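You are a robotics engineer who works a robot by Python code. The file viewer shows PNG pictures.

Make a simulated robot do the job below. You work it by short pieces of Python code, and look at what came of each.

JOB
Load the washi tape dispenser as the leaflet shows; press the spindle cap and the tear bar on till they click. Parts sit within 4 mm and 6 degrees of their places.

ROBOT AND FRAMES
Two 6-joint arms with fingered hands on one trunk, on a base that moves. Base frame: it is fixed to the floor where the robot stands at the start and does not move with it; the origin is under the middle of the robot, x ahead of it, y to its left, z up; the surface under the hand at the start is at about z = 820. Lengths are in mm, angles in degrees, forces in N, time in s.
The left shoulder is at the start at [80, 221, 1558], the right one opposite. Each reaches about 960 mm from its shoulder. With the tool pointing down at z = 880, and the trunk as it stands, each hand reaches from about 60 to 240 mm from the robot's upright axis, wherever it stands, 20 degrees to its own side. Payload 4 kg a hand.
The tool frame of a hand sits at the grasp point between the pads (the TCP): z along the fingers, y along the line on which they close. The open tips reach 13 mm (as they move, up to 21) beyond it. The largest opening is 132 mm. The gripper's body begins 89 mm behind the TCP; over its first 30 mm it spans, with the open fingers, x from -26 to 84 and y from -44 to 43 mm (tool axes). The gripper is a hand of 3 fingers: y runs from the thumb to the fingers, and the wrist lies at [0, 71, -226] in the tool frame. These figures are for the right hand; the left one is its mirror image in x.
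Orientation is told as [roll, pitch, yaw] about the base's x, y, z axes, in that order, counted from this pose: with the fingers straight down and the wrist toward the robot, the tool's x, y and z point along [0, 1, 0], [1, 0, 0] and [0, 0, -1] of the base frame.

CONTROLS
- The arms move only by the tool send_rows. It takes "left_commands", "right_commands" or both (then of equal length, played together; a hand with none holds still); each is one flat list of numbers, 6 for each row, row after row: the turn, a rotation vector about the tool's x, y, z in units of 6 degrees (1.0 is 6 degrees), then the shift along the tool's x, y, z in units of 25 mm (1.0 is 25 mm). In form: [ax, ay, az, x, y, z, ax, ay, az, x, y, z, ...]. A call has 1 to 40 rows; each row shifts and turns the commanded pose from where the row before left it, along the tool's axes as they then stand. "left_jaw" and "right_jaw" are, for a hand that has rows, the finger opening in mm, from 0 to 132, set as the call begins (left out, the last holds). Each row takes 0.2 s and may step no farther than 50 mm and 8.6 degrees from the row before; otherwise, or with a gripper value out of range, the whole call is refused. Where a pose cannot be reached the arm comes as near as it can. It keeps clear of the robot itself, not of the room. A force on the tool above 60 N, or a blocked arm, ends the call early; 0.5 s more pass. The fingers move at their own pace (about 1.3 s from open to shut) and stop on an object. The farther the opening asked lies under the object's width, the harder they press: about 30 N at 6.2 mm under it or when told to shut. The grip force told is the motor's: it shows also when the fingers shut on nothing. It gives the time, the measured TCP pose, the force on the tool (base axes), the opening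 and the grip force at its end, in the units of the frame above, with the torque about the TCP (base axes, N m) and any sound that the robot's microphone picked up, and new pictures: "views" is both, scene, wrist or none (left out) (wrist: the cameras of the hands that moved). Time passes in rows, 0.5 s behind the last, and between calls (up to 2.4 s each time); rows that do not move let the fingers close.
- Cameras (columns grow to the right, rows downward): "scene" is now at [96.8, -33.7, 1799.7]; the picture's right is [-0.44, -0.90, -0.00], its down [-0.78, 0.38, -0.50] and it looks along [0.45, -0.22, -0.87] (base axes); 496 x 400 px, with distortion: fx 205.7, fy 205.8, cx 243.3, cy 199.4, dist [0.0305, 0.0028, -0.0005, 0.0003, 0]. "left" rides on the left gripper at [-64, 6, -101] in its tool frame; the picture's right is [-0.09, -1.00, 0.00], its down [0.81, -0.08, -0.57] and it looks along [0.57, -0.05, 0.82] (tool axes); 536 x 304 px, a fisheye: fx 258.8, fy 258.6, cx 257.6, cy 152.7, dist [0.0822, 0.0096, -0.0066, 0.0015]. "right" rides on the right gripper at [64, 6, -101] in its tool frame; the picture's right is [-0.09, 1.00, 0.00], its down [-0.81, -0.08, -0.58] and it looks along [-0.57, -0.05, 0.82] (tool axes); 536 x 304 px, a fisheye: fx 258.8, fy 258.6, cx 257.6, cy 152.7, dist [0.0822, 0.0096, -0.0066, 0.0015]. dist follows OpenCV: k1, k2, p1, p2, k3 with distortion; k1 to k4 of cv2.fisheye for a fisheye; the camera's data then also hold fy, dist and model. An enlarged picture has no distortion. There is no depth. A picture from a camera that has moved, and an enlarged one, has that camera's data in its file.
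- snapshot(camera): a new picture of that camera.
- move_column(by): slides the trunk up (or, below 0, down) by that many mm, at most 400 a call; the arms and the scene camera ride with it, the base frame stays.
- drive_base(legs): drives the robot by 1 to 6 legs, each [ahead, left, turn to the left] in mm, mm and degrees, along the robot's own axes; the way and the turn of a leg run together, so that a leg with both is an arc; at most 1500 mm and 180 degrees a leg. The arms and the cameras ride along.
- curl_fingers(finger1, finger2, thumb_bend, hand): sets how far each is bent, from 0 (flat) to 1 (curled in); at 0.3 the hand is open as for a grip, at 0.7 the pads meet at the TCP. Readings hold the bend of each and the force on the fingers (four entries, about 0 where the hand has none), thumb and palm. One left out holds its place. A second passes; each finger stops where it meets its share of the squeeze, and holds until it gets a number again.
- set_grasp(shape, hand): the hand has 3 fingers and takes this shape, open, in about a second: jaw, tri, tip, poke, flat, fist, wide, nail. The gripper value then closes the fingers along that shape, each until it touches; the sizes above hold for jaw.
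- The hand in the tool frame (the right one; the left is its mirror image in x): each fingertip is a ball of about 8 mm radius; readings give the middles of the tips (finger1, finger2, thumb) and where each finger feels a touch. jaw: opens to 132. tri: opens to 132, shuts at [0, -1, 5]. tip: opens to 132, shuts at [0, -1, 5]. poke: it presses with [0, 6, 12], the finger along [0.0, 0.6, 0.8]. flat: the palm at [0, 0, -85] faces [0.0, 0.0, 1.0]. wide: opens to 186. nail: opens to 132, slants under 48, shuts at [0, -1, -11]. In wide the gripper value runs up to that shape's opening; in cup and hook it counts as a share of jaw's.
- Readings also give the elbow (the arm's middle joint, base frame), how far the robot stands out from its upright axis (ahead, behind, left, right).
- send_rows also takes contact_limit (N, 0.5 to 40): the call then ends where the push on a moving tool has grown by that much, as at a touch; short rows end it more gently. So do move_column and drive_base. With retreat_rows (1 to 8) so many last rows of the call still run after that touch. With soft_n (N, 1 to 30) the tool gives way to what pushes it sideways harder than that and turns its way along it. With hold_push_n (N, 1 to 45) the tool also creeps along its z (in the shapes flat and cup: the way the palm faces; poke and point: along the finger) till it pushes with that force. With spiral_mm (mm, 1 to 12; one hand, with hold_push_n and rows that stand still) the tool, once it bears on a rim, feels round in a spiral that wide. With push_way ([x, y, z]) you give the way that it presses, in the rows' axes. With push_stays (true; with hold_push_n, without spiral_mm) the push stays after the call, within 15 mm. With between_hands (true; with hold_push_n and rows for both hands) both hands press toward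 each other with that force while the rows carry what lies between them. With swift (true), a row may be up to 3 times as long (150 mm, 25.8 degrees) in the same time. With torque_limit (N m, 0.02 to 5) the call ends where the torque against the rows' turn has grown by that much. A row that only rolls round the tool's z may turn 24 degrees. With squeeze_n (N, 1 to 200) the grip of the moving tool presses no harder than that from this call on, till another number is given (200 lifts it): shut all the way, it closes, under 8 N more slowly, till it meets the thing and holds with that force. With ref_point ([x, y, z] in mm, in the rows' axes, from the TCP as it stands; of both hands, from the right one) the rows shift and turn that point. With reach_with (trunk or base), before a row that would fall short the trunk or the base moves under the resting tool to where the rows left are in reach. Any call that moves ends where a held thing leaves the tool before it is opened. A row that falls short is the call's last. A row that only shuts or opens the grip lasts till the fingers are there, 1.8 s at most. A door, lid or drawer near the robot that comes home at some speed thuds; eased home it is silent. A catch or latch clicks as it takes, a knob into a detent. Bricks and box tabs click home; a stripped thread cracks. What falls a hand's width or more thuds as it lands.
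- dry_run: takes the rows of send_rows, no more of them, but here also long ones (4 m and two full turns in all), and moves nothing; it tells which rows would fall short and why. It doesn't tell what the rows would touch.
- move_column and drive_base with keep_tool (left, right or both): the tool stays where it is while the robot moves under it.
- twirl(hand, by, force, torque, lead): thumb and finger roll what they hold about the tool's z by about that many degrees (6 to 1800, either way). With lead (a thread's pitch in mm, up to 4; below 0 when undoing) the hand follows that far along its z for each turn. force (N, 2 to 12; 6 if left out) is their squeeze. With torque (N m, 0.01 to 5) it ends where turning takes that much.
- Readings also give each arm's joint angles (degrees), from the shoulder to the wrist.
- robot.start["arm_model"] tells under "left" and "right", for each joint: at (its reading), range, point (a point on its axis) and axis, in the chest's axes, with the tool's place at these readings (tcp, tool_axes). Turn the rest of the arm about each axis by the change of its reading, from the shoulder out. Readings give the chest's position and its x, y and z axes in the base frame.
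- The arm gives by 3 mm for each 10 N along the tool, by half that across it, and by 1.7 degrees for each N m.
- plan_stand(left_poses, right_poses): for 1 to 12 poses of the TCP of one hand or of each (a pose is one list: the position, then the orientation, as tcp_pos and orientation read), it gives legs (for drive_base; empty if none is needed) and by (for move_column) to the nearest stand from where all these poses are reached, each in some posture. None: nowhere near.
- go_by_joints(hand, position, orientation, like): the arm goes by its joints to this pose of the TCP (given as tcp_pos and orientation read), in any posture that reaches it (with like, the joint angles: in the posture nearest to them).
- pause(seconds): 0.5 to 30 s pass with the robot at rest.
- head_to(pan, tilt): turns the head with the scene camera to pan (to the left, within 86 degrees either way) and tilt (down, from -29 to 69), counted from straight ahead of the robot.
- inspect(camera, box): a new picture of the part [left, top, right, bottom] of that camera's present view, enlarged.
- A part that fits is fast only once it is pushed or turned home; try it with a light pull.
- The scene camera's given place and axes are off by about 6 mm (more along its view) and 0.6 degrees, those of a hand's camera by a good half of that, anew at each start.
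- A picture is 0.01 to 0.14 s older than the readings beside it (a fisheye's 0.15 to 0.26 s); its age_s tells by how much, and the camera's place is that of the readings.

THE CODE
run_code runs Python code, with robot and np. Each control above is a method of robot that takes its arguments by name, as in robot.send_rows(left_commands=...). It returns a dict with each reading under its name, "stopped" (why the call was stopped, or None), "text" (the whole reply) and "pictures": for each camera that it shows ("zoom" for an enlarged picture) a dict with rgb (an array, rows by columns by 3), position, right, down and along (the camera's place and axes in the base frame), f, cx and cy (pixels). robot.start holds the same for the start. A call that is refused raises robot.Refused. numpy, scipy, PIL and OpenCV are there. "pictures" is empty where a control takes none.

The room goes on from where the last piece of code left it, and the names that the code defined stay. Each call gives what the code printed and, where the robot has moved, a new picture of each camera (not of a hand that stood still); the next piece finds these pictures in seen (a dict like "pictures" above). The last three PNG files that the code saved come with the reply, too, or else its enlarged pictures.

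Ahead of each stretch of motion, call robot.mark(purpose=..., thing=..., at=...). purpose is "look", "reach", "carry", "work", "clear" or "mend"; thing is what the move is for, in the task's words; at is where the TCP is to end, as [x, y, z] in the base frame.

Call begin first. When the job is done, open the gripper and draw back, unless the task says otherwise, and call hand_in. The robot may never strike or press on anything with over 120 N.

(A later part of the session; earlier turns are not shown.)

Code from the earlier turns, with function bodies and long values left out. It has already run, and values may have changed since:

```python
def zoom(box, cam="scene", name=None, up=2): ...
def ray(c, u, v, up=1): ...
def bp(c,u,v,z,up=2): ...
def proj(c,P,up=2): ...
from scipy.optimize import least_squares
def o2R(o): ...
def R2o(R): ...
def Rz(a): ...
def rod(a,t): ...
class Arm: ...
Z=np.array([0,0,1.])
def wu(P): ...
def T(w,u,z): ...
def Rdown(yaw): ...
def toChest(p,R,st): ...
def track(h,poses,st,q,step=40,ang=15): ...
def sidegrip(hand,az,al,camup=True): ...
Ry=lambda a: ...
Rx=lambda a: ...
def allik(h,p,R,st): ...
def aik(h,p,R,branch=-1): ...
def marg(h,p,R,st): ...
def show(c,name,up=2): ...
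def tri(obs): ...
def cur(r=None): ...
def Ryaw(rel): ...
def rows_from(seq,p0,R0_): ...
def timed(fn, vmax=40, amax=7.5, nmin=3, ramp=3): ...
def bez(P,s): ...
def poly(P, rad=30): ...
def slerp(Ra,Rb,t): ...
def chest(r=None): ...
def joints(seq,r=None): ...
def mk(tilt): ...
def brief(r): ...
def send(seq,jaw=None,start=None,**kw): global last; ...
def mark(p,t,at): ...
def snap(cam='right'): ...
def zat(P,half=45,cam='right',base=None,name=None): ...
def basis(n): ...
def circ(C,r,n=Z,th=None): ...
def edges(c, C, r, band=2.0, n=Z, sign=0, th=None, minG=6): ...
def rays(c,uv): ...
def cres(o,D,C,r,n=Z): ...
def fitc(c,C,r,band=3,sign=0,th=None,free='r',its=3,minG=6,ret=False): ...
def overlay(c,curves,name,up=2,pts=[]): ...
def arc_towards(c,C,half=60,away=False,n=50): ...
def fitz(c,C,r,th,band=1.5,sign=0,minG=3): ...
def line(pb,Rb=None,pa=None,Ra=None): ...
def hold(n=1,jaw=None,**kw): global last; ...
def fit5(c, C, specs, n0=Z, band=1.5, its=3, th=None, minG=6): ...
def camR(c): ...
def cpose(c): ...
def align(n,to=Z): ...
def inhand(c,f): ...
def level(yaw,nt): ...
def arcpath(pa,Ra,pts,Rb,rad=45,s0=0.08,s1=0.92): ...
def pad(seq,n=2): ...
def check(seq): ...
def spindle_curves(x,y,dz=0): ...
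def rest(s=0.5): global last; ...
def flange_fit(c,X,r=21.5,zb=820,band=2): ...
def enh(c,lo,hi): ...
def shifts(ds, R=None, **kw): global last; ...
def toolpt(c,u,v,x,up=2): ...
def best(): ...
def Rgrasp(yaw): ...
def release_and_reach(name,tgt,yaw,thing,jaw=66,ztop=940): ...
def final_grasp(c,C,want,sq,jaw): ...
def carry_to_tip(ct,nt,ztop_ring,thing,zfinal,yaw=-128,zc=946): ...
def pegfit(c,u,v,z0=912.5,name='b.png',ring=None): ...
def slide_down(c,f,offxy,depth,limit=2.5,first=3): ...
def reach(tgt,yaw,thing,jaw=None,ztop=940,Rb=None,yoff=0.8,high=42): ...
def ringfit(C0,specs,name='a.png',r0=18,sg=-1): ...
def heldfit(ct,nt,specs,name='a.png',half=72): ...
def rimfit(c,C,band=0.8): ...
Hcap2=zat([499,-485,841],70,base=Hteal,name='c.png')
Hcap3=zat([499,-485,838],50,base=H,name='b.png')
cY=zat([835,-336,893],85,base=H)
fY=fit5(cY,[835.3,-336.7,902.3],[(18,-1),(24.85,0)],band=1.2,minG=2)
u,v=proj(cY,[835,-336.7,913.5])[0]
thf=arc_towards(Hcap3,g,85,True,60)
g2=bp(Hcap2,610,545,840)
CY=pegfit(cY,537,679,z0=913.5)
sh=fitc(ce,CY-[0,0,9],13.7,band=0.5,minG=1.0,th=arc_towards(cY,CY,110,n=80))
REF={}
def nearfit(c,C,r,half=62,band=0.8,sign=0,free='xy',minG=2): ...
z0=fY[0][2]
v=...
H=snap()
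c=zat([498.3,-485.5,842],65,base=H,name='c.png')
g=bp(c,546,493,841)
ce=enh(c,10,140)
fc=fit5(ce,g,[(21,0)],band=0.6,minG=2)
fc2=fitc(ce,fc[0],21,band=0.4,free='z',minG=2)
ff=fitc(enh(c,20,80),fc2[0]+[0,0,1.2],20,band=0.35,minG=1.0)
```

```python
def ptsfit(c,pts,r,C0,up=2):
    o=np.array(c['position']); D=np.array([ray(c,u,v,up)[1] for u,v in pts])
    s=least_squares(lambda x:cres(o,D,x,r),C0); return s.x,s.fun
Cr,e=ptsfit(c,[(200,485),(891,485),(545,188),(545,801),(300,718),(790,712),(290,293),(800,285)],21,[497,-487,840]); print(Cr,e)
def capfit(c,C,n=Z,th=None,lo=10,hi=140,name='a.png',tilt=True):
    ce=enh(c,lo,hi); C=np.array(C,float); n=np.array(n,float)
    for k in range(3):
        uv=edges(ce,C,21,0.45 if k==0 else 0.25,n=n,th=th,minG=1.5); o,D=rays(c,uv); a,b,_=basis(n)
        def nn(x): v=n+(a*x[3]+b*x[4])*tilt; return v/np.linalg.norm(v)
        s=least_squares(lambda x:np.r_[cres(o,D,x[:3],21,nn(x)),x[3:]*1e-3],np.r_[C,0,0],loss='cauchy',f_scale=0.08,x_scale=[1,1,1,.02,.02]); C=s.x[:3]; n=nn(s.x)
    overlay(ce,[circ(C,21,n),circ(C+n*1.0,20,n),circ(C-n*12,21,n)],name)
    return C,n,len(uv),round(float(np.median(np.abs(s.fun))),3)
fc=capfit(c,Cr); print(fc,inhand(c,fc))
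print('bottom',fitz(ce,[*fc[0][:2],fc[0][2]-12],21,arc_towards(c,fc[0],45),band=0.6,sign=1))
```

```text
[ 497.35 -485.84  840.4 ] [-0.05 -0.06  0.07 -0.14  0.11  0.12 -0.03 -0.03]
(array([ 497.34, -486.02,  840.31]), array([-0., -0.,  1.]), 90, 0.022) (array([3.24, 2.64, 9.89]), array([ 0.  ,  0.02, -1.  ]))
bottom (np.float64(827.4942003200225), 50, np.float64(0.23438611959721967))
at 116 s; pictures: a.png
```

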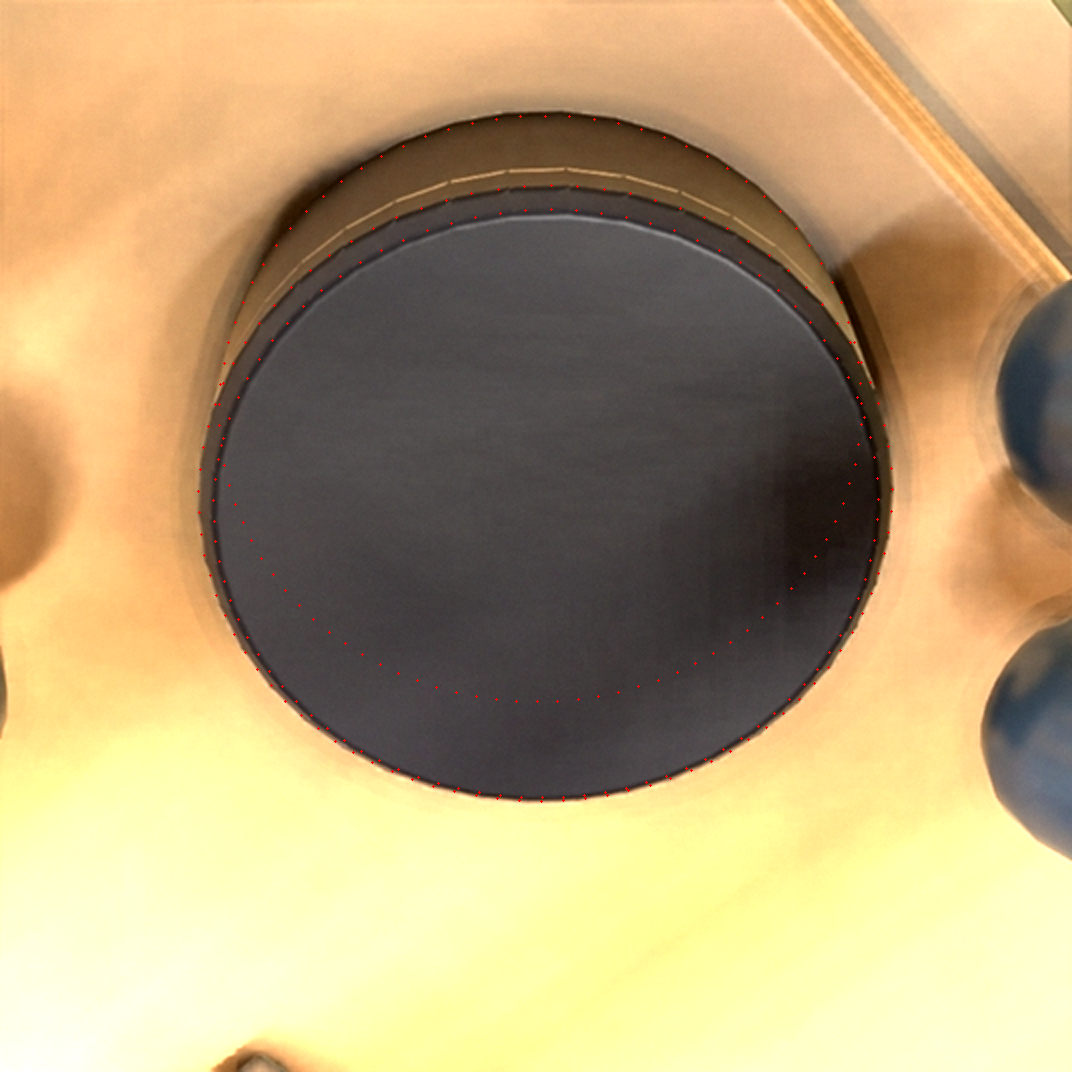

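```python
r=final_grasp(c,fc[0],[0,1.0,2.0],25,20)
H=snap(); p,R=cpose(H); c=zat(p+R@[0,1,2],65,base=H,name='c.png')
```

```text
move [-2.   -3.09 -7.86]
t 117.2 stopped None 
 tcp [497.4, -487.5, 841.1] ori [0.0, -0.7, 175.6] F [-0.5, 0.8, 2.9] T [0.04, -0.08, 0.06] 
 width 59.4 grip 0.1 tips [[11.4, 36.8, 4.9], [-10.8, 36.5, 5.0], [-0.1, -38.3, 3.7]] ff [0.0, 0.1, 0.0, 0.1, 2.9, 0.0] 
 q [66.2, 2.9, 0.0, 73.8, 40.5, -77.6, 83.8] chest [457.3, 130.4, 1559.1]
  > right_touch: [-, -, [0.4, -43.4, 14.2]]
  > right joints allow a turn about the tool's z of: [70.0, -280.0]
t 118.5 stopped None 
 tcp [497.3, -487.9, 840.8] ori [0.0, -0.8, 175.7] F [-0.2, -1.0, 0.6] T [0.0, 0.05, 0.02] 
 width 35.2 grip 25.6 tips [[11.0, 23.8, 5.1], [-12.1, 23.3, 4.9], [0.5, -25.4, 2.8]] ff [12.8, 14.7, 0.1, 0.1, 24.9, 0.1] 
 q [66.2, 2.9, 0.0, 73.8, 40.4, -77.6, 83.9] chest [457.4, 129.8, 1559.1]
  > right_mean force: [0.96, 0.18, 2.86]
  > right_touch: [[9.4, 19.6, 4.2], [-9.9, 20.7, 5.5], [-1.1, -18.5, 2.2]]
  > right joints allow a turn about the tool's z of: [70.0, -280.0]
at 119 s; pictures: scene, right, c.png
```

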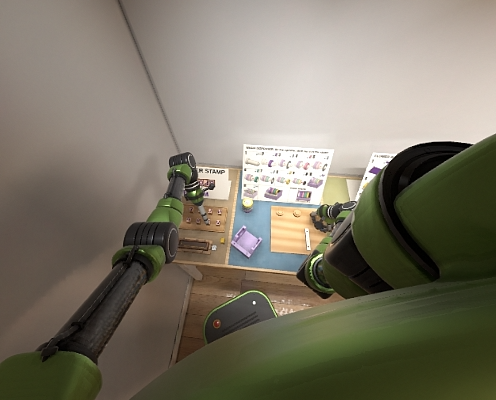

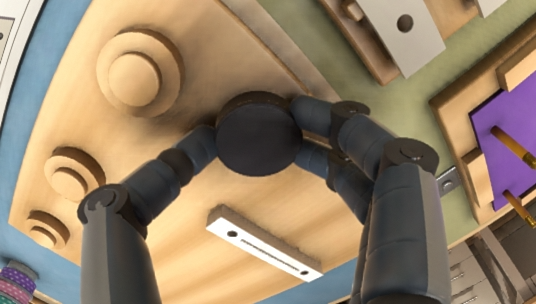

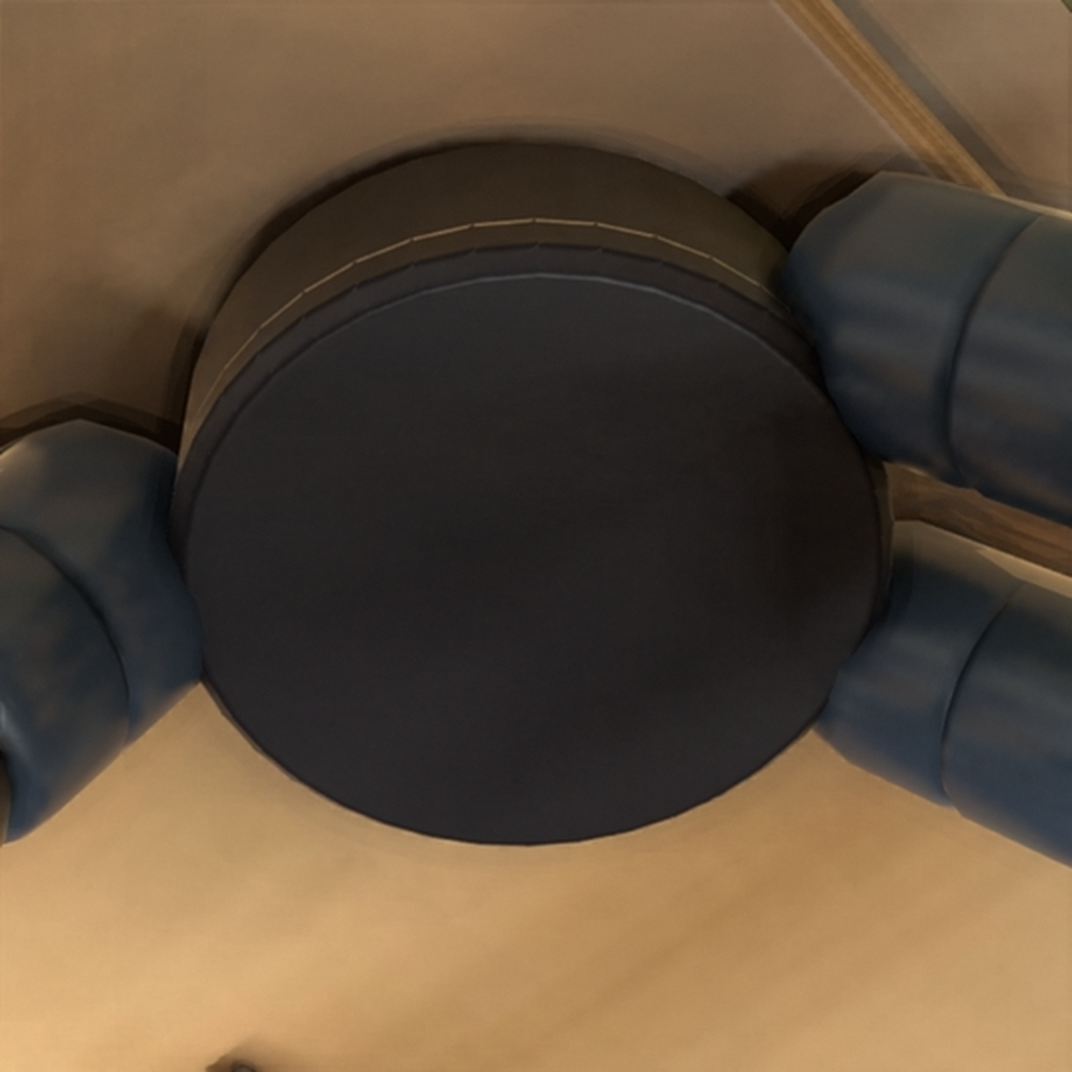

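```python
Cr,e=ptsfit(c,[(171,545),(892,540),(540,244),(530,846),(270,762),(790,748),(290,322),(770,308)],21,p+R@[0,1,2]); print(Cr,e)
fc=capfit(c,Cr,name='b.png',lo=10,hi=110); print(fc,inhand(c,fc))
ct,nt=inhand(c,fc)
if fc[3]<0.08 and np.degrees(np.arccos(-nt[2]))<6:
    SPX=np.array([835.2,-337.2,0.])
    pb,Rb=carry_to_tip(ct,nt,931,"spindle cap",919,zc=952)
    H=snap(); p,R=cpose(H); c=zat(p+R@ct-[0,0,12],75,base=H,name='c.png')
    fc=capfit(c,p+R@ct,R@nt,lo=10,hi=110); print(fc,inhand(c,fc))
```

```text
[ 496.41 -485.67  841.37] [-0.05  0.11 -0.24 -0.15  0.32 -0.21 -0.11  0.31]
(array([ 496.33, -485.96,  841.85]), array([-0.02,  0.03,  1.  ]), 90, 0.033) (array([-1.66,  0.8 ,  0.77]), array([-0.02,  0.04, -1.  ]))
rows 23 margins [ 41.23  61.65  50.39 123.85  31.14  27.63] err 0.017887204798327318 min|q6| 60.46461115891159
t 123.2 stopped None 
 tcp [834.7, -338.0, 931.1] ori [-1.5, -2.7, 176.0] F [0.1, 0.1, 0.6] T [0.02, 0.01, 0.01] 
 width 34.5 grip 24.7 tips [[11.9, 22.2, 4.8], [-12.1, 23.3, 4.9], [0.5, -25.4, 2.8]] ff [12.8, 12.9, 0.1, 0.0, 23.8, 0.0] 
 q [10.3, 4.9, 0.0, 87.2, 22.2, -61.2, 143.9] chest [458.2, 131.5, 1558.9]
  > right_mean force: [-0.15, 0.0, -0.52]
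  > right_touch: [[9.1, 19.3, 4.7], [-9.1, 20.2, 4.4], [-1.0, -20.5, 2.6]]
  > right joints allow a turn about the tool's z of: [20.0, -100.0]
(array([ 835.24, -337.84,  932.  ]), array([0.  , 0.01, 1.  ]), 90, 0.025) (array([-1.44,  0.25,  0.11]), array([-0.04,  0.04, -1.  ]))
at 123 s; pictures: scene, right, b.png, c.png, a.png
```

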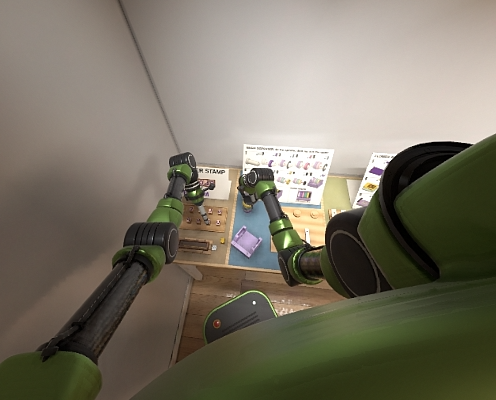

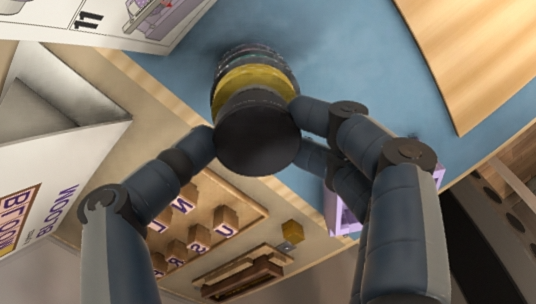

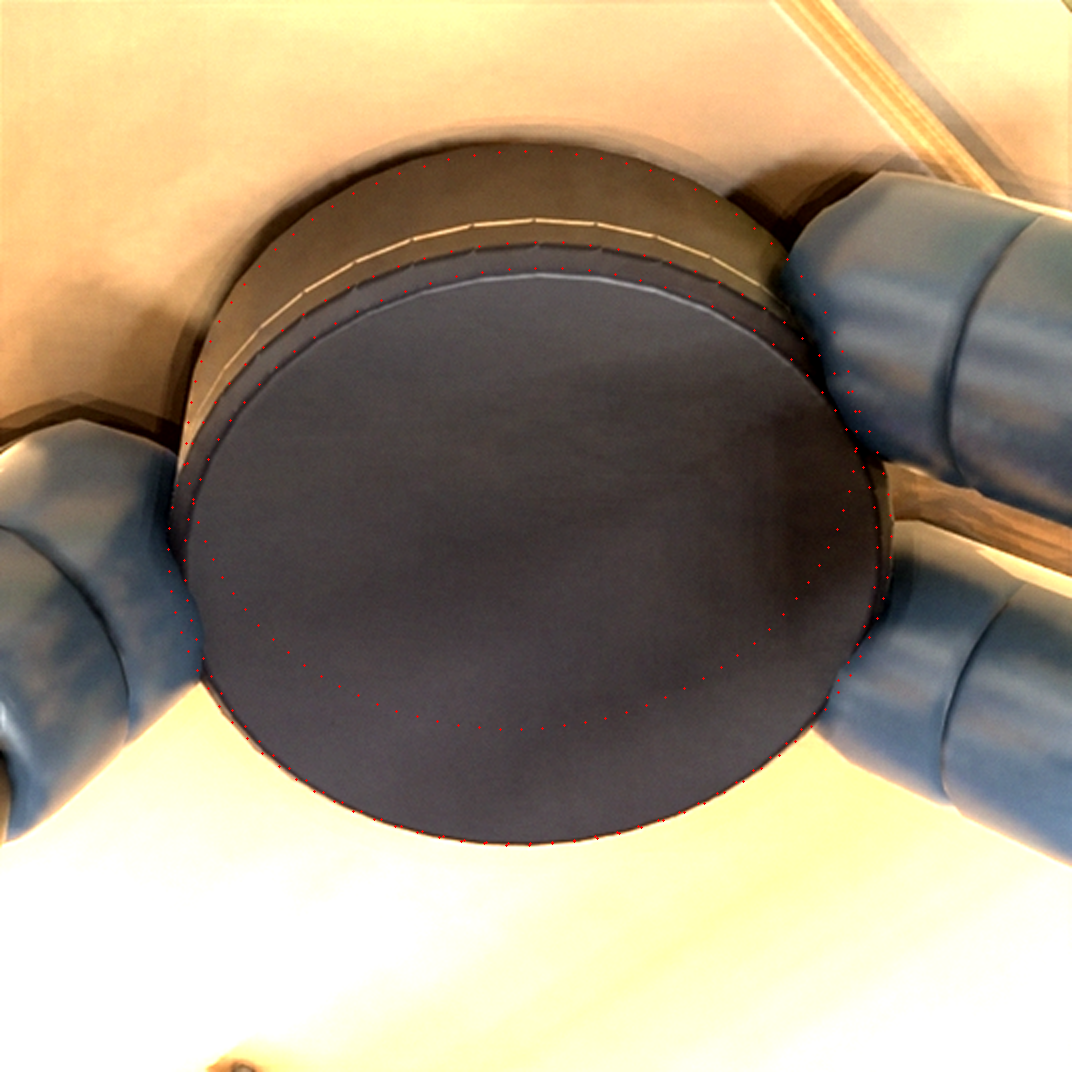

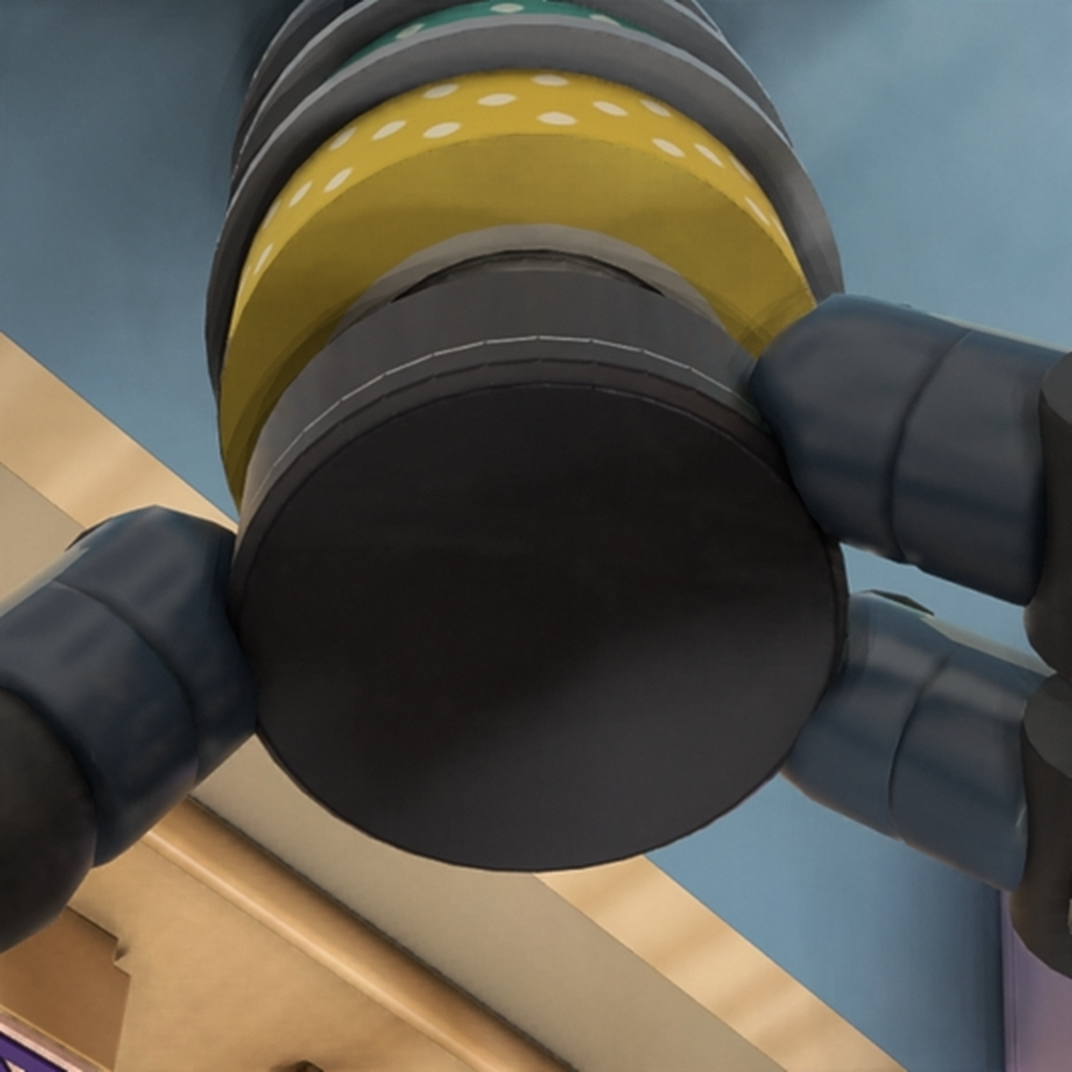

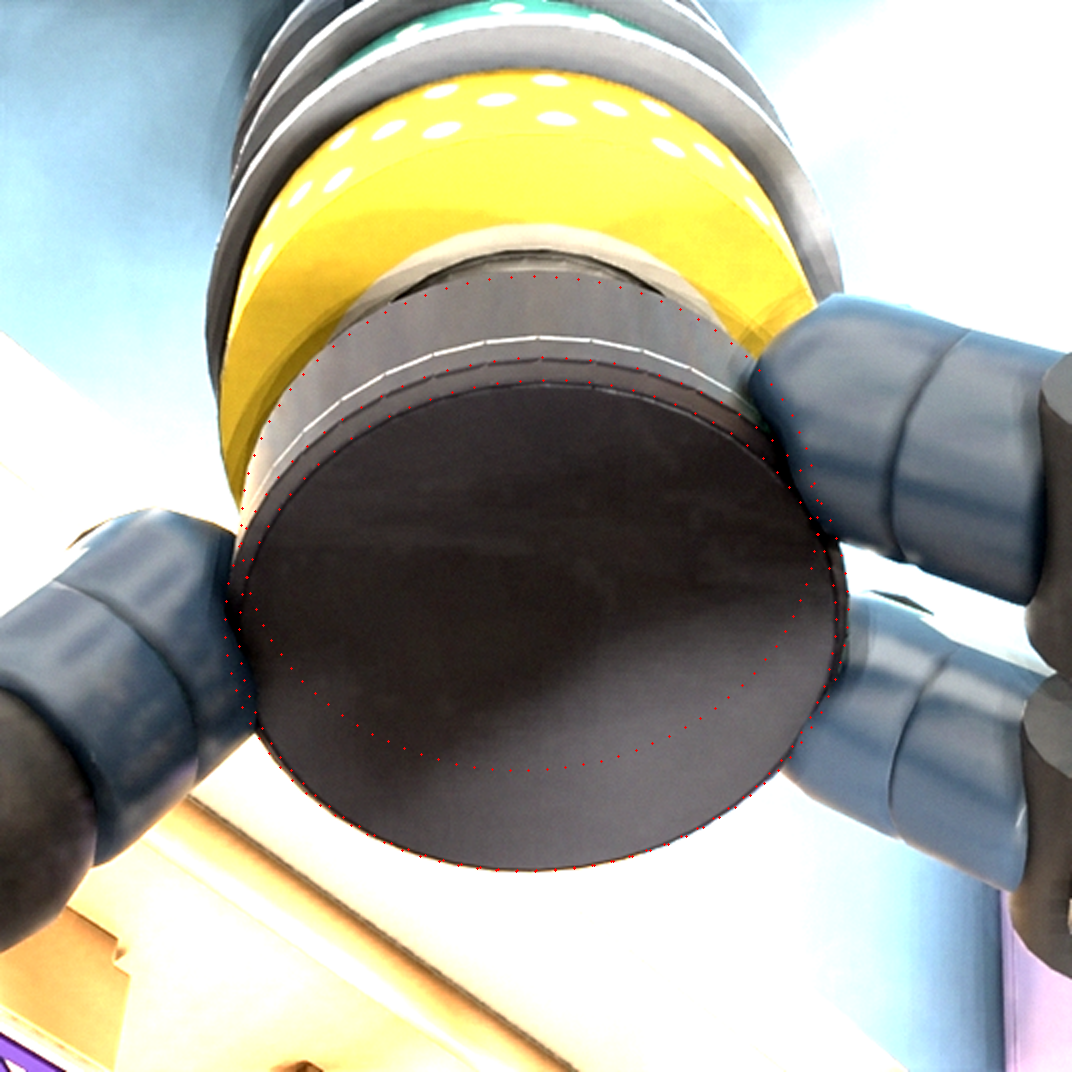

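```python
H=snap(); cs=zat([835,-337,895],60,base=H)
feats=[('core',fY[0]-CY,18,-1,-38,38),('ytop',fY[0]-CY,24.85,0,-50,50),('ytopL',fY[0]-CY,24.85,0,62,100),('ybot',REF['yb'][0]-CY,24.85,-1,-55,55),
       ('s3',REF['s3'][0]-CY,28.1,1,-50,50),('s3L',REF['s3'][0]-CY,28.0,0,72,95),('s3R',REF['s3'][0]-CY,28.0,0,-88,-72),('s2',REF['s2'][0]-CY,28.1,1,-45,45),('s1',REF['s1'][0]-CY,28.1,1,-40,40)]
def stackfit(c,X,feats):
    X=np.array(X,float)
    for k in range(4):
        d=np.array(c['position'])-X; a0=np.arctan2(d[1],d[0]); data=[]
        for n,off,rr,sg,a,b in feats:
            uv=edges(c,X+off,rr,[1.3,0.7,0.4,0.4][k],sign=sg,th=a0+np.radians(np.linspace(a,b,30)),minG=1.5)
            if len(uv): data.append((n,off,rr)+rays(c,uv))
        s=least_squares(lambda x:np.concatenate([cres(o,D,x+off,rr) for n,off,rr,o,D in data]),X,loss='cauchy',f_scale=0.1); X=s.x
    print({n:(len(D),round(float(np.median(cres(o,D,X+off,rr))),2)) for n,off,rr,o,D in data})
    return X
print('ref check',stackfit(cY,CY,feats)-CY)
X=stackfit(cs,[835.2,-337.3,914.4],feats); print(X, X-fc[0], np.degrees(fc[1][:2]))
overlay(cs,[circ(X+o_,r_) for n,o_,r_,*_ in feats],'a.png')
```

```text
{'core': (30, -0.01), 'ytop': (30, -0.06), 'ytopL': (30, 0.06), 'ybot': (30, 0.02), 's3': (30, 0.0), 's3L': (30, -0.04), 's3R': (30, -0.03), 's2': (30, 0.01), 's1': (30, 0.02)}
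ref check [ 0.05  0.01 -0.05]
{'core': (30, -0.01), 'ytop': (30, -0.04), 'ytopL': (30, 0.08), 'ybot': (30, 0.03), 's3': (30, 0.0), 's3L': (30, -0.03), 's3R': (26, -0.03), 's2': (30, 0.02), 's1': (8, -0.01)}
[ 834.63 -337.98  914.04] [ -0.61  -0.14 -17.97] [0.24 0.57]
at 123 s; pictures: a.png
```

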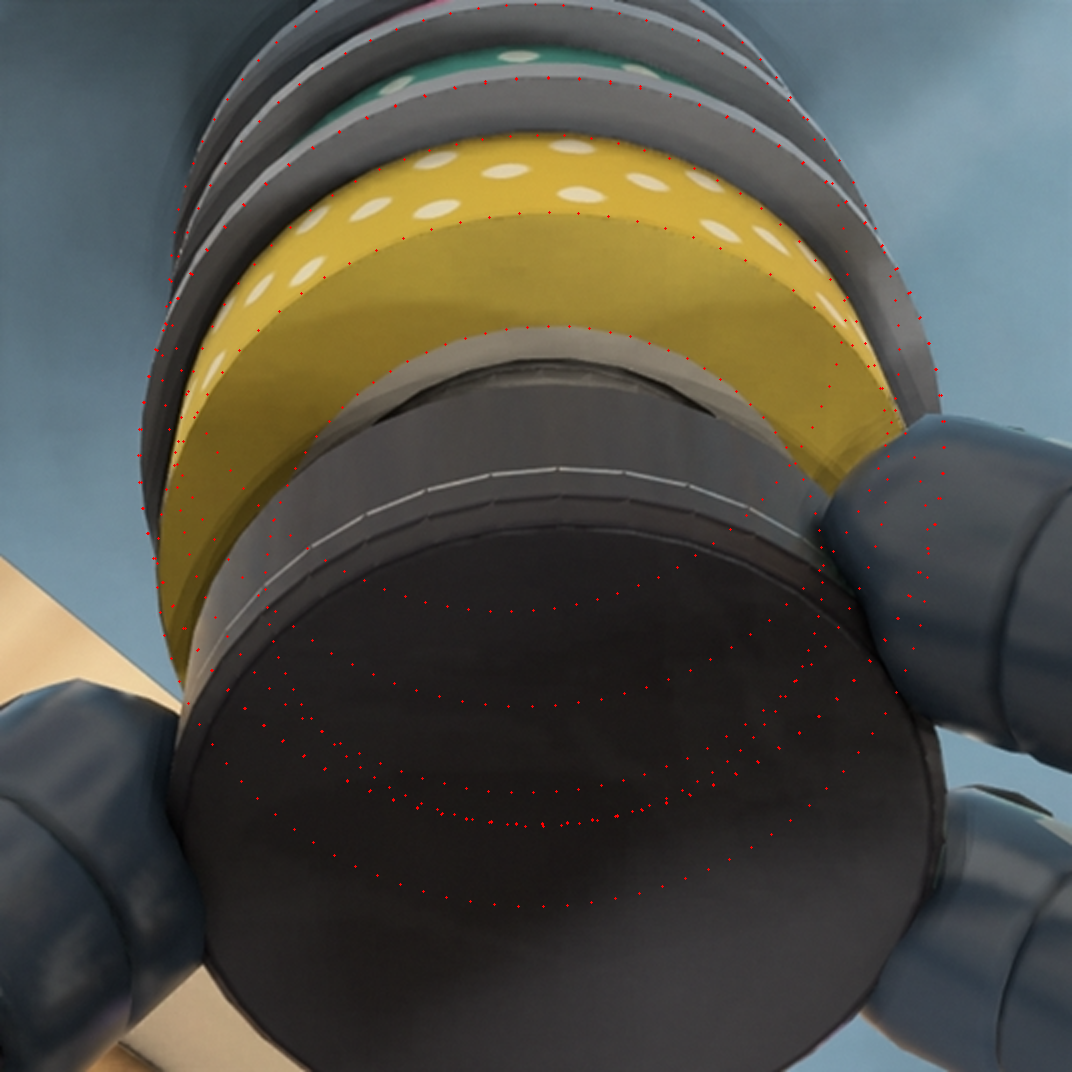

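```python
p,R=cpose(c); ct,nt=inhand(c,fc); Rb=align(fc[1])@R; C0=fc[0]+[-0.6,-0.1,0]
seq=[(C0+[0,0,-z]-Rb@ct,Rb) for z in [0.5,2.5,4.5,6.5,8.5,10.5,12.5,14.5]]
r=send(seq,start=(p,R),contact_limit=4)
H=snap(); p2,R2=cpose(H); c2=zat(p2+R2@ct-[0,0,8],70,base=H,name='c.png')
fc2=capfit(c2,p2+R2@ct,R2@nt,lo=10,hi=110); print(fc2,inhand(c2,fc2), p2-p)
```

```text
t 125.2 stopped None 
 tcp [833.7, -338.0, 918.2] ori [-1.9, -2.3, 176.0] F [0.6, -0.4, 1.1] T [0.02, 0.04, 0.0] 
 width 34.5 grip 24.8 tips [[11.9, 22.2, 4.8], [-12.1, 23.3, 4.9], [0.5, -25.4, 2.8]] ff [13.0, 12.7, 0.1, 0.0, 23.7, 0.1] 
 q [10.6, 4.9, 0.0, 84.7, 23.4, -59.0, 142.5] chest [458.1, 131.6, 1558.9]
  > right_touch: [[9.4, 19.0, 4.1], [-8.9, 19.1, 4.5], [-0.8, -19.7, 1.2]]
  > right joints allow a turn about the tool's z of: [20.0, -110.0]
(array([ 835.44, -336.84,  918.19]), array([-0.,  0.,  1.]), 90, 0.033) (array([-1.54,  0.24,  0.22]), array([-0.03,  0.04, -1.  ])) [  0.19   0.9  -13.72]
at 125 s; pictures: scene, right, c.png, a.png
```

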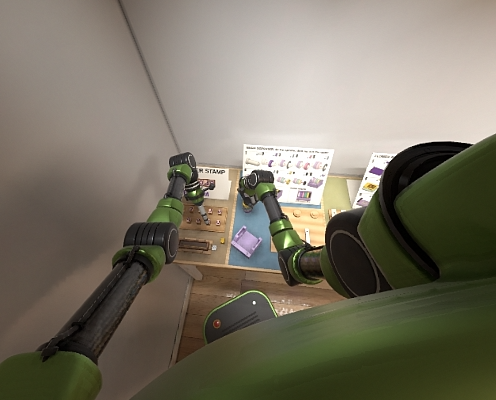

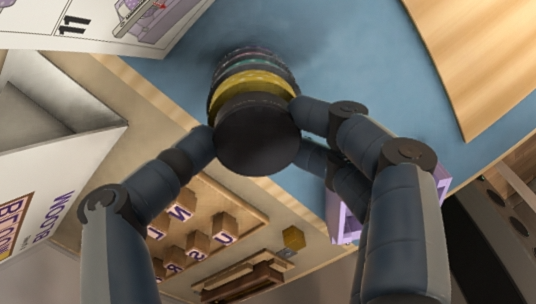

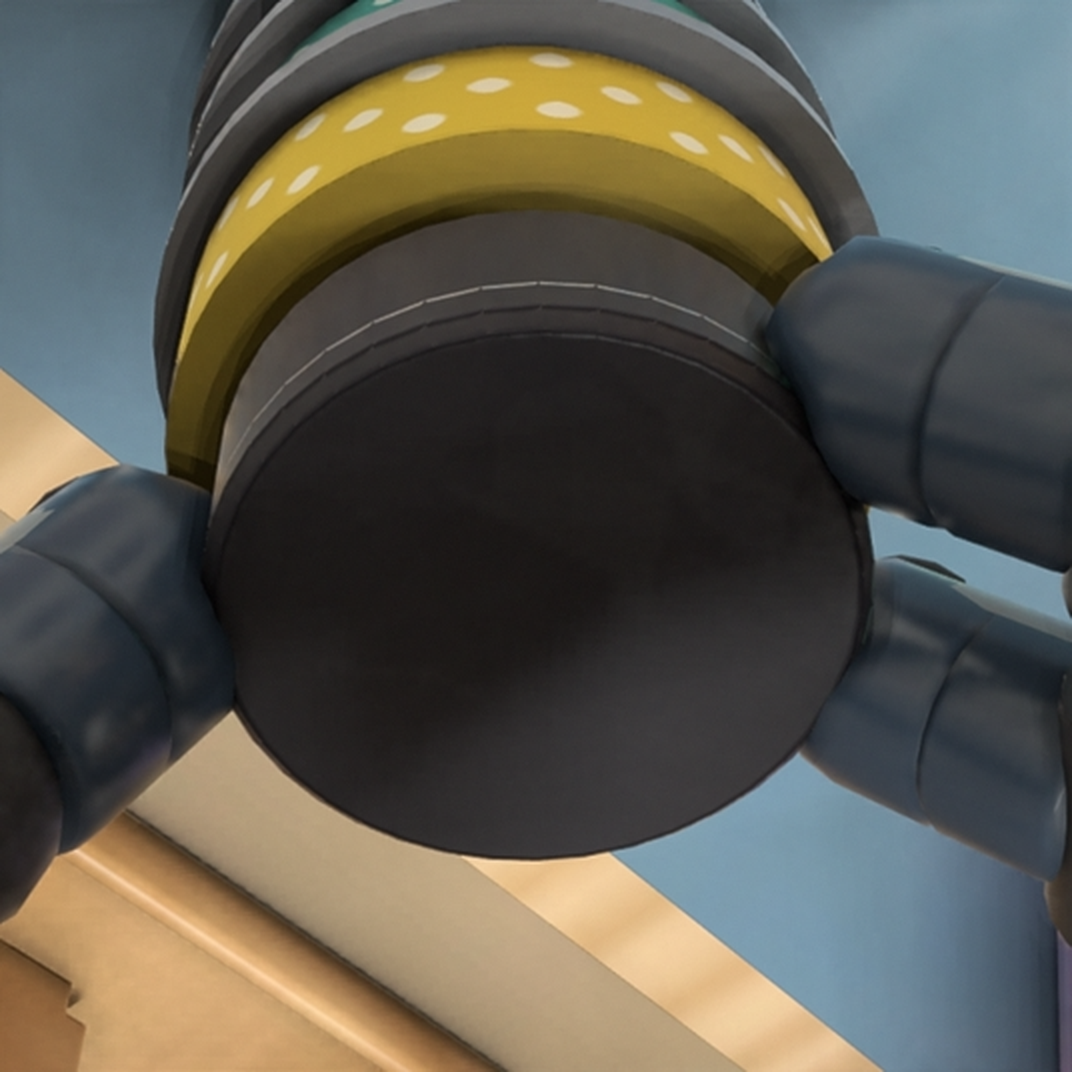

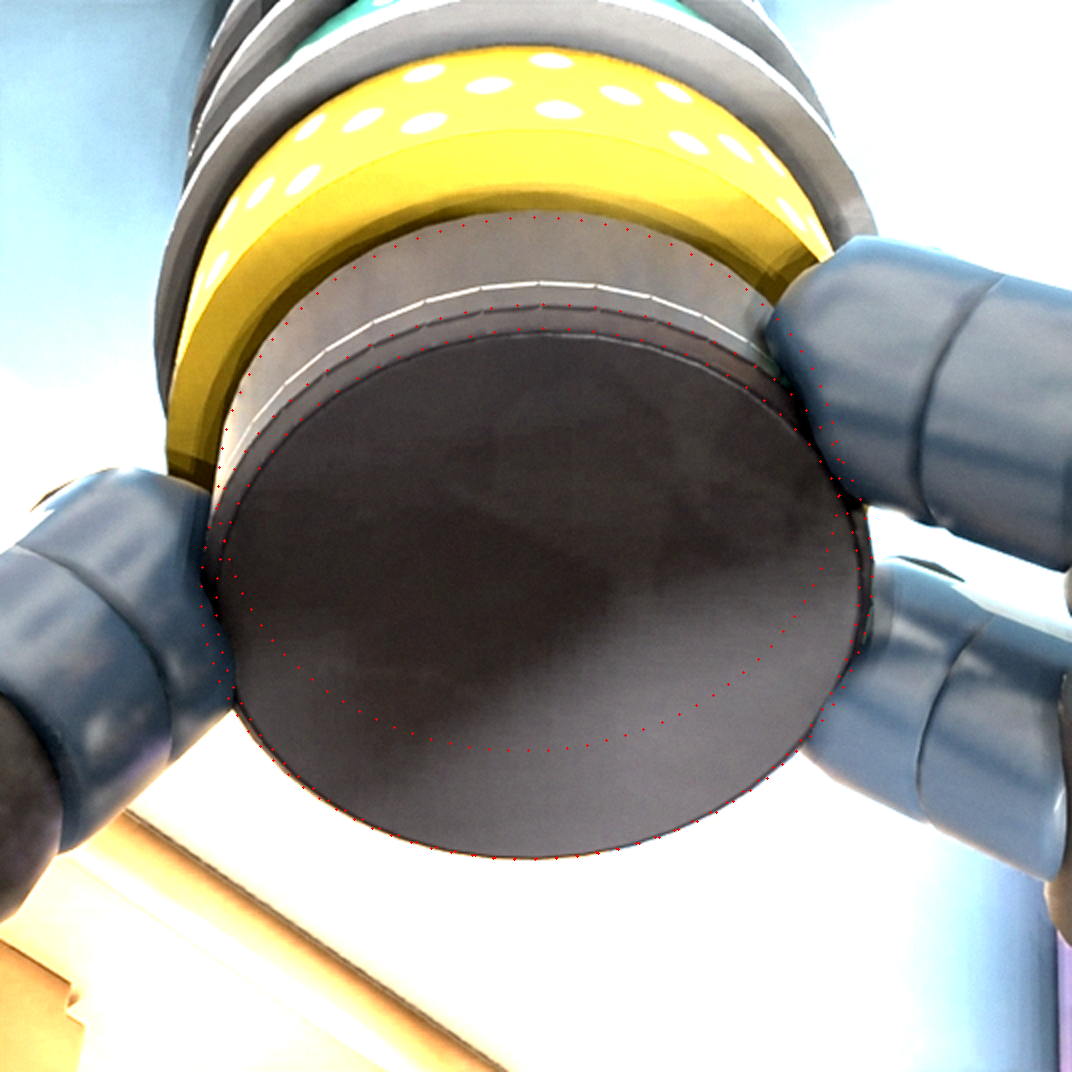

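```python
mark("work","spindle cap",[834,-338,916])
p,R=cur(); way=[float(x) for x in R.T@(-Z)]
r=hold(6,hold_push_n=15,push_way=way)
```

```text
t 126.7 stopped None 
 tcp [835.5, -338.1, 915.1] ori [-1.7, -2.2, 176.0] F [-2.9, -0.3, 16.1] T [-0.02, 0.08, -0.02] 
 width 32.1 grip 25.0 tips [[11.6, 20.6, 3.4], [-11.9, 21.6, 4.0], [1.0, -21.7, 1.8]] ff [16.4, 13.6, 0.0, 0.0, 24.3, 0.0] 
 q [10.6, 5.3, 0.0, 83.5, 23.6, -58.1, 142.1] chest [456.7, 132.1, 1557.8]
  > right_mean force: [-1.72, 0.41, 9.96]
  > right_touch: [[12.0, 18.9, 5.7], [-10.0, 18.9, 5.2], [0.4, -20.2, 4.1]]
  > right joints allow a turn about the tool's z of: [20.0, -120.0]
  > heard: snap
at 127 s; pictures: scene, right
```

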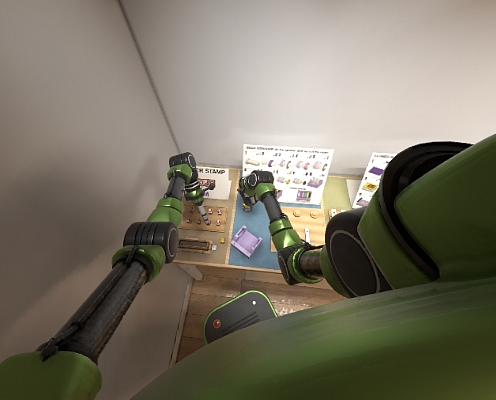

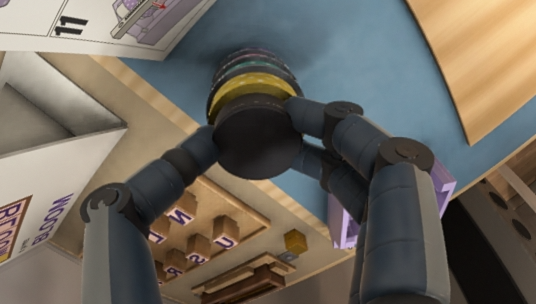

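```python
Hb=snap(); cb=zat([835,-337,880],75,base=Hb,name='b.png')
mark("work","spindle cap",[835,-338,922])
r=shifts([[0,0,2.5],[0,0,3],[0,0,2],[0,0,0],[0,0,0]])
H=snap(); ca=zat([835,-337,886],75,base=H,name='a.png')
zs=zoom([226,190,268,224],name='c.png')
p2,R2=cpose(H); print(p2,cpose(Hb)[0])
```

```text
t 127.7 stopped None 
 tcp [835.1, -337.9, 915.6] ori [-1.9, -2.3, 176.0] F [-0.2, 0.2, 0.6] T [-0.03, -0.04, 0.0] 
 width 32.1 grip 25.2 tips [[11.6, 19.3, 3.5], [-11.3, 19.8, 3.9], [0.1, -23.4, 3.0]] ff [12.8, 11.8, 0.1, 0.0, 22.7, 0.0] 
 q [10.6, 5.0, 0.0, 84.2, 23.5, -58.5, 142.3] chest [459.7, 130.7, 1558.5]
  > right_mean force: [-0.16, -0.17, 0.45]
  > right_touch: [[10.9, 19.0, 4.1], [-9.7, 18.5, 2.7], [-0.4, -20.5, 2.7]]
  > right joints allow a turn about the tool's z of: [20.0, -110.0]
[ 834.73 -337.36  914.87] [ 836.54 -338.42  914.71]
at 128 s; pictures: scene, b.png, a.png, c.png
```

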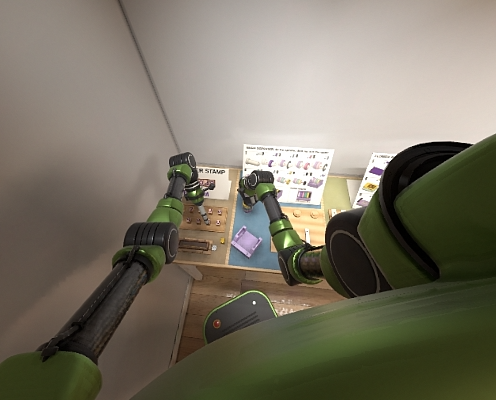

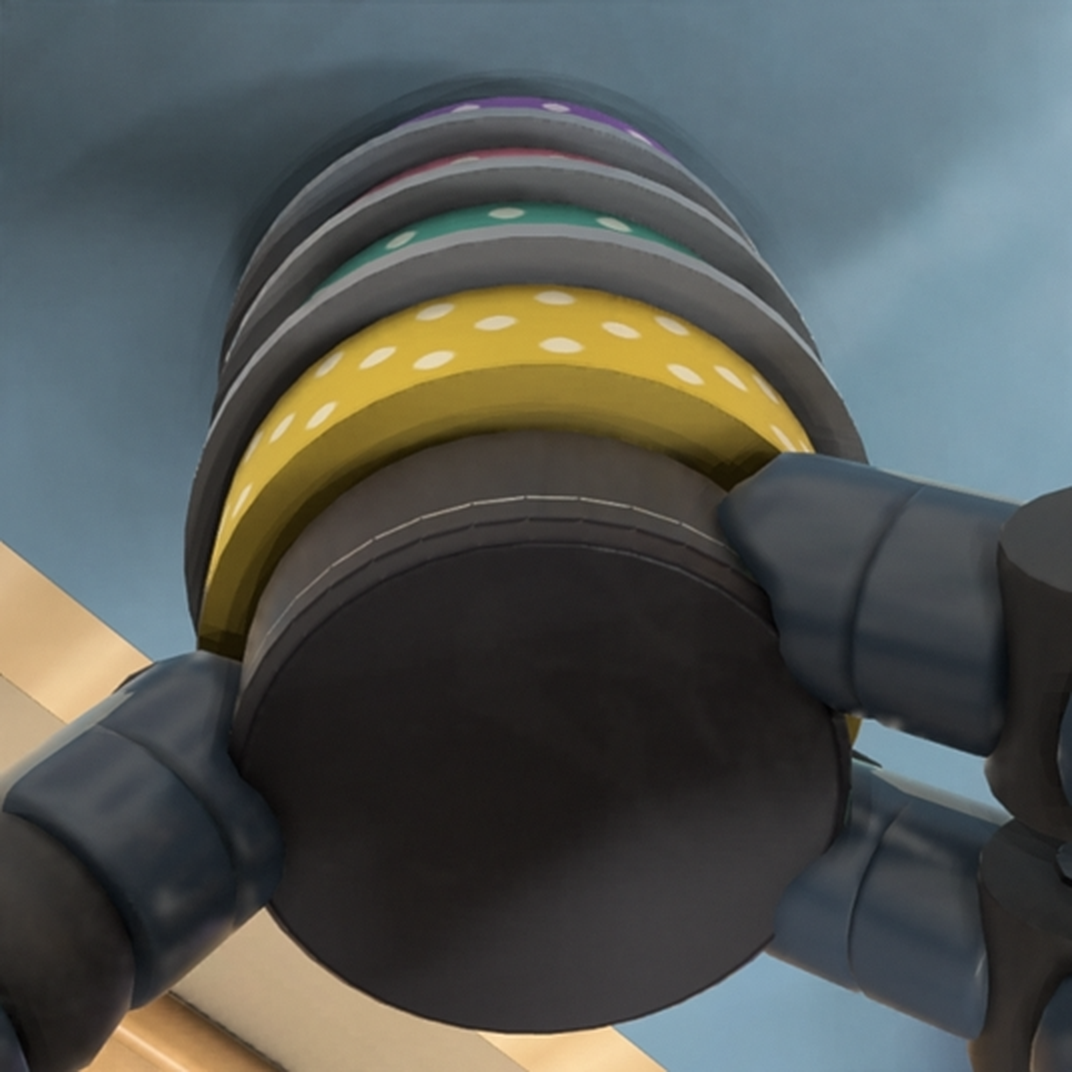

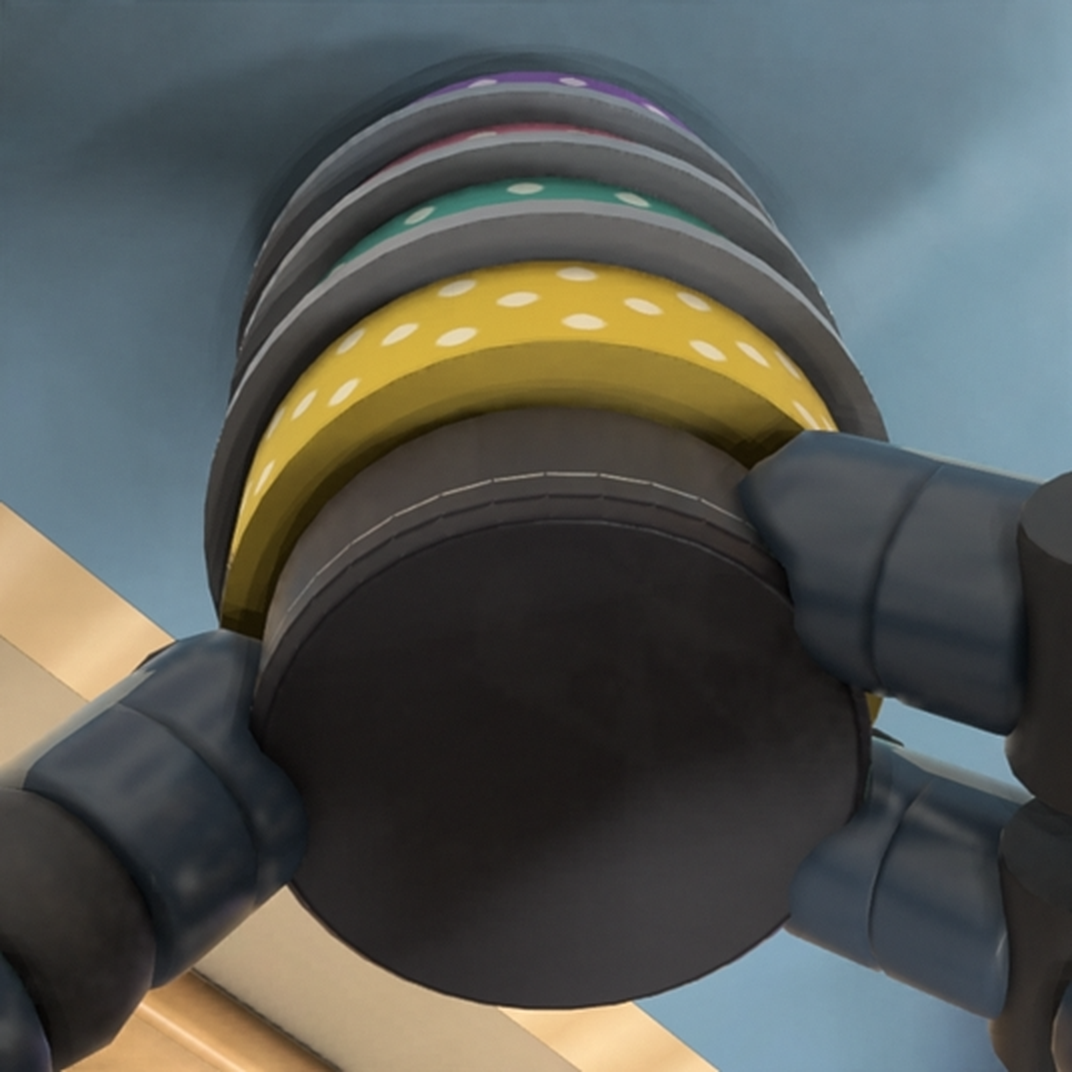

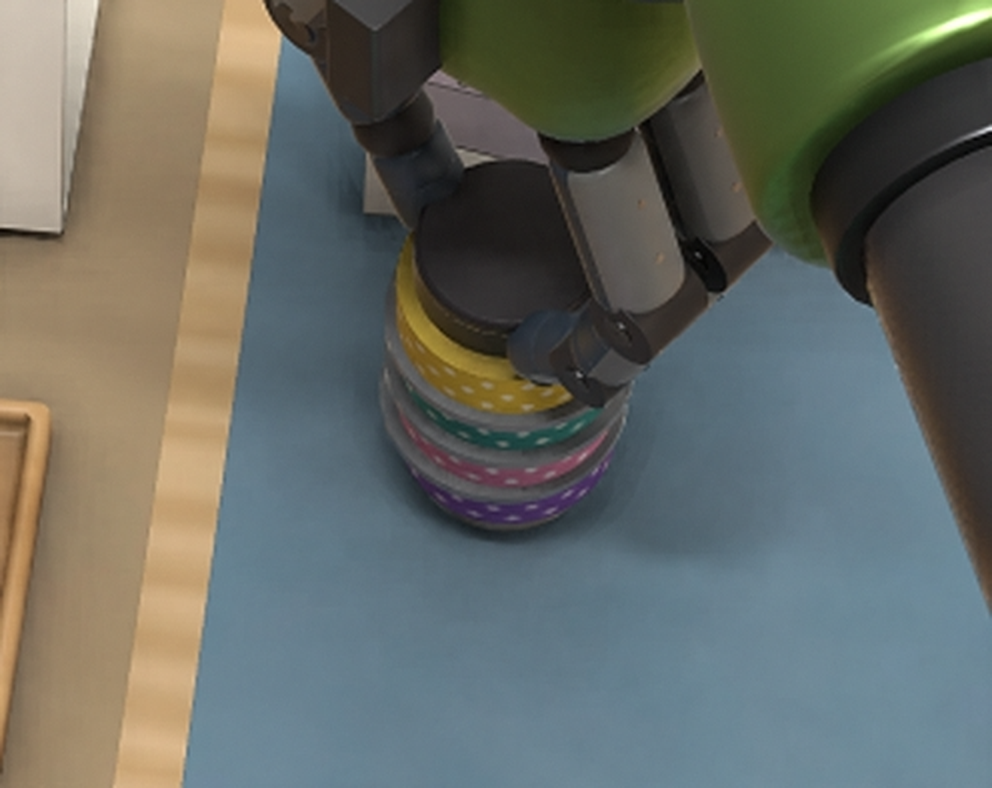

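```python
r=shifts([[0,0,2],[0,0,2],[0,0,0],[0,0,0],[0,0,0]])
H=snap(); ca2=zat([835,-337,890],75,base=H,name='a.png')
zs=zoom([226,190,268,224],name='c.png')
print(cpose(H)[0])
for cc in (ca,ca2):
    p_,R_=cpose(cc); X=stackfit(cc,p_+R_@ct-[0,0,5.5],feats[1:]); print('stack in hand',R_.T@(X-p_))
```

```text
t 129.5 stopped None 
 tcp [834.1, -337.2, 918.0] ori [-2.0, -2.4, 175.9] F [-0.5, 0.4, -1.7] T [0.03, 0.01, -0.02] 
 width 31.1 grip 25.2 tips [[11.6, 19.3, 3.5], [-11.3, 19.8, 3.9], [-0.4, -22.3, 3.2]] ff [11.8, 11.7, 0.0, 0.0, 20.4, 0.0] 
 q [10.7, 5.0, 0.0, 84.8, 23.4, -59.2, 142.5] chest [459.7, 130.6, 1558.6]
  > right_mean force: [0.17, -0.07, -1.66]
  > right_touch: [[10.2, 17.8, 4.7], [-10.2, 18.5, 4.1], [-0.4, -20.6, 3.4]]
  > right joints allow a turn about the tool's z of: [20.0, -110.0]
[ 835.65 -337.47  919.27]
{'ytop': (29, -0.09), 'ytopL': (25, -0.06), 'ybot': (30, -0.1), 's3': (30, 0.04), 's3L': (30, 0.0), 's3R': (25, 0.04), 's2': (30, 0.03), 's1': (30, 0.0)}
stack in hand [-0.77  0.36  1.24]
{'ytop': (26, 0.18), 'ytopL': (25, -0.08), 'ybot': (30, 0.15), 's3': (30, 0.24), 's3L': (30, 0.02), 's3R': (25, 0.03), 's2': (30, -0.05), 's1': (30, -0.32)}
stack in hand [-1.7   0.16  2.64]
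at 130 s; pictures: scene, right, a.png, c.png
```

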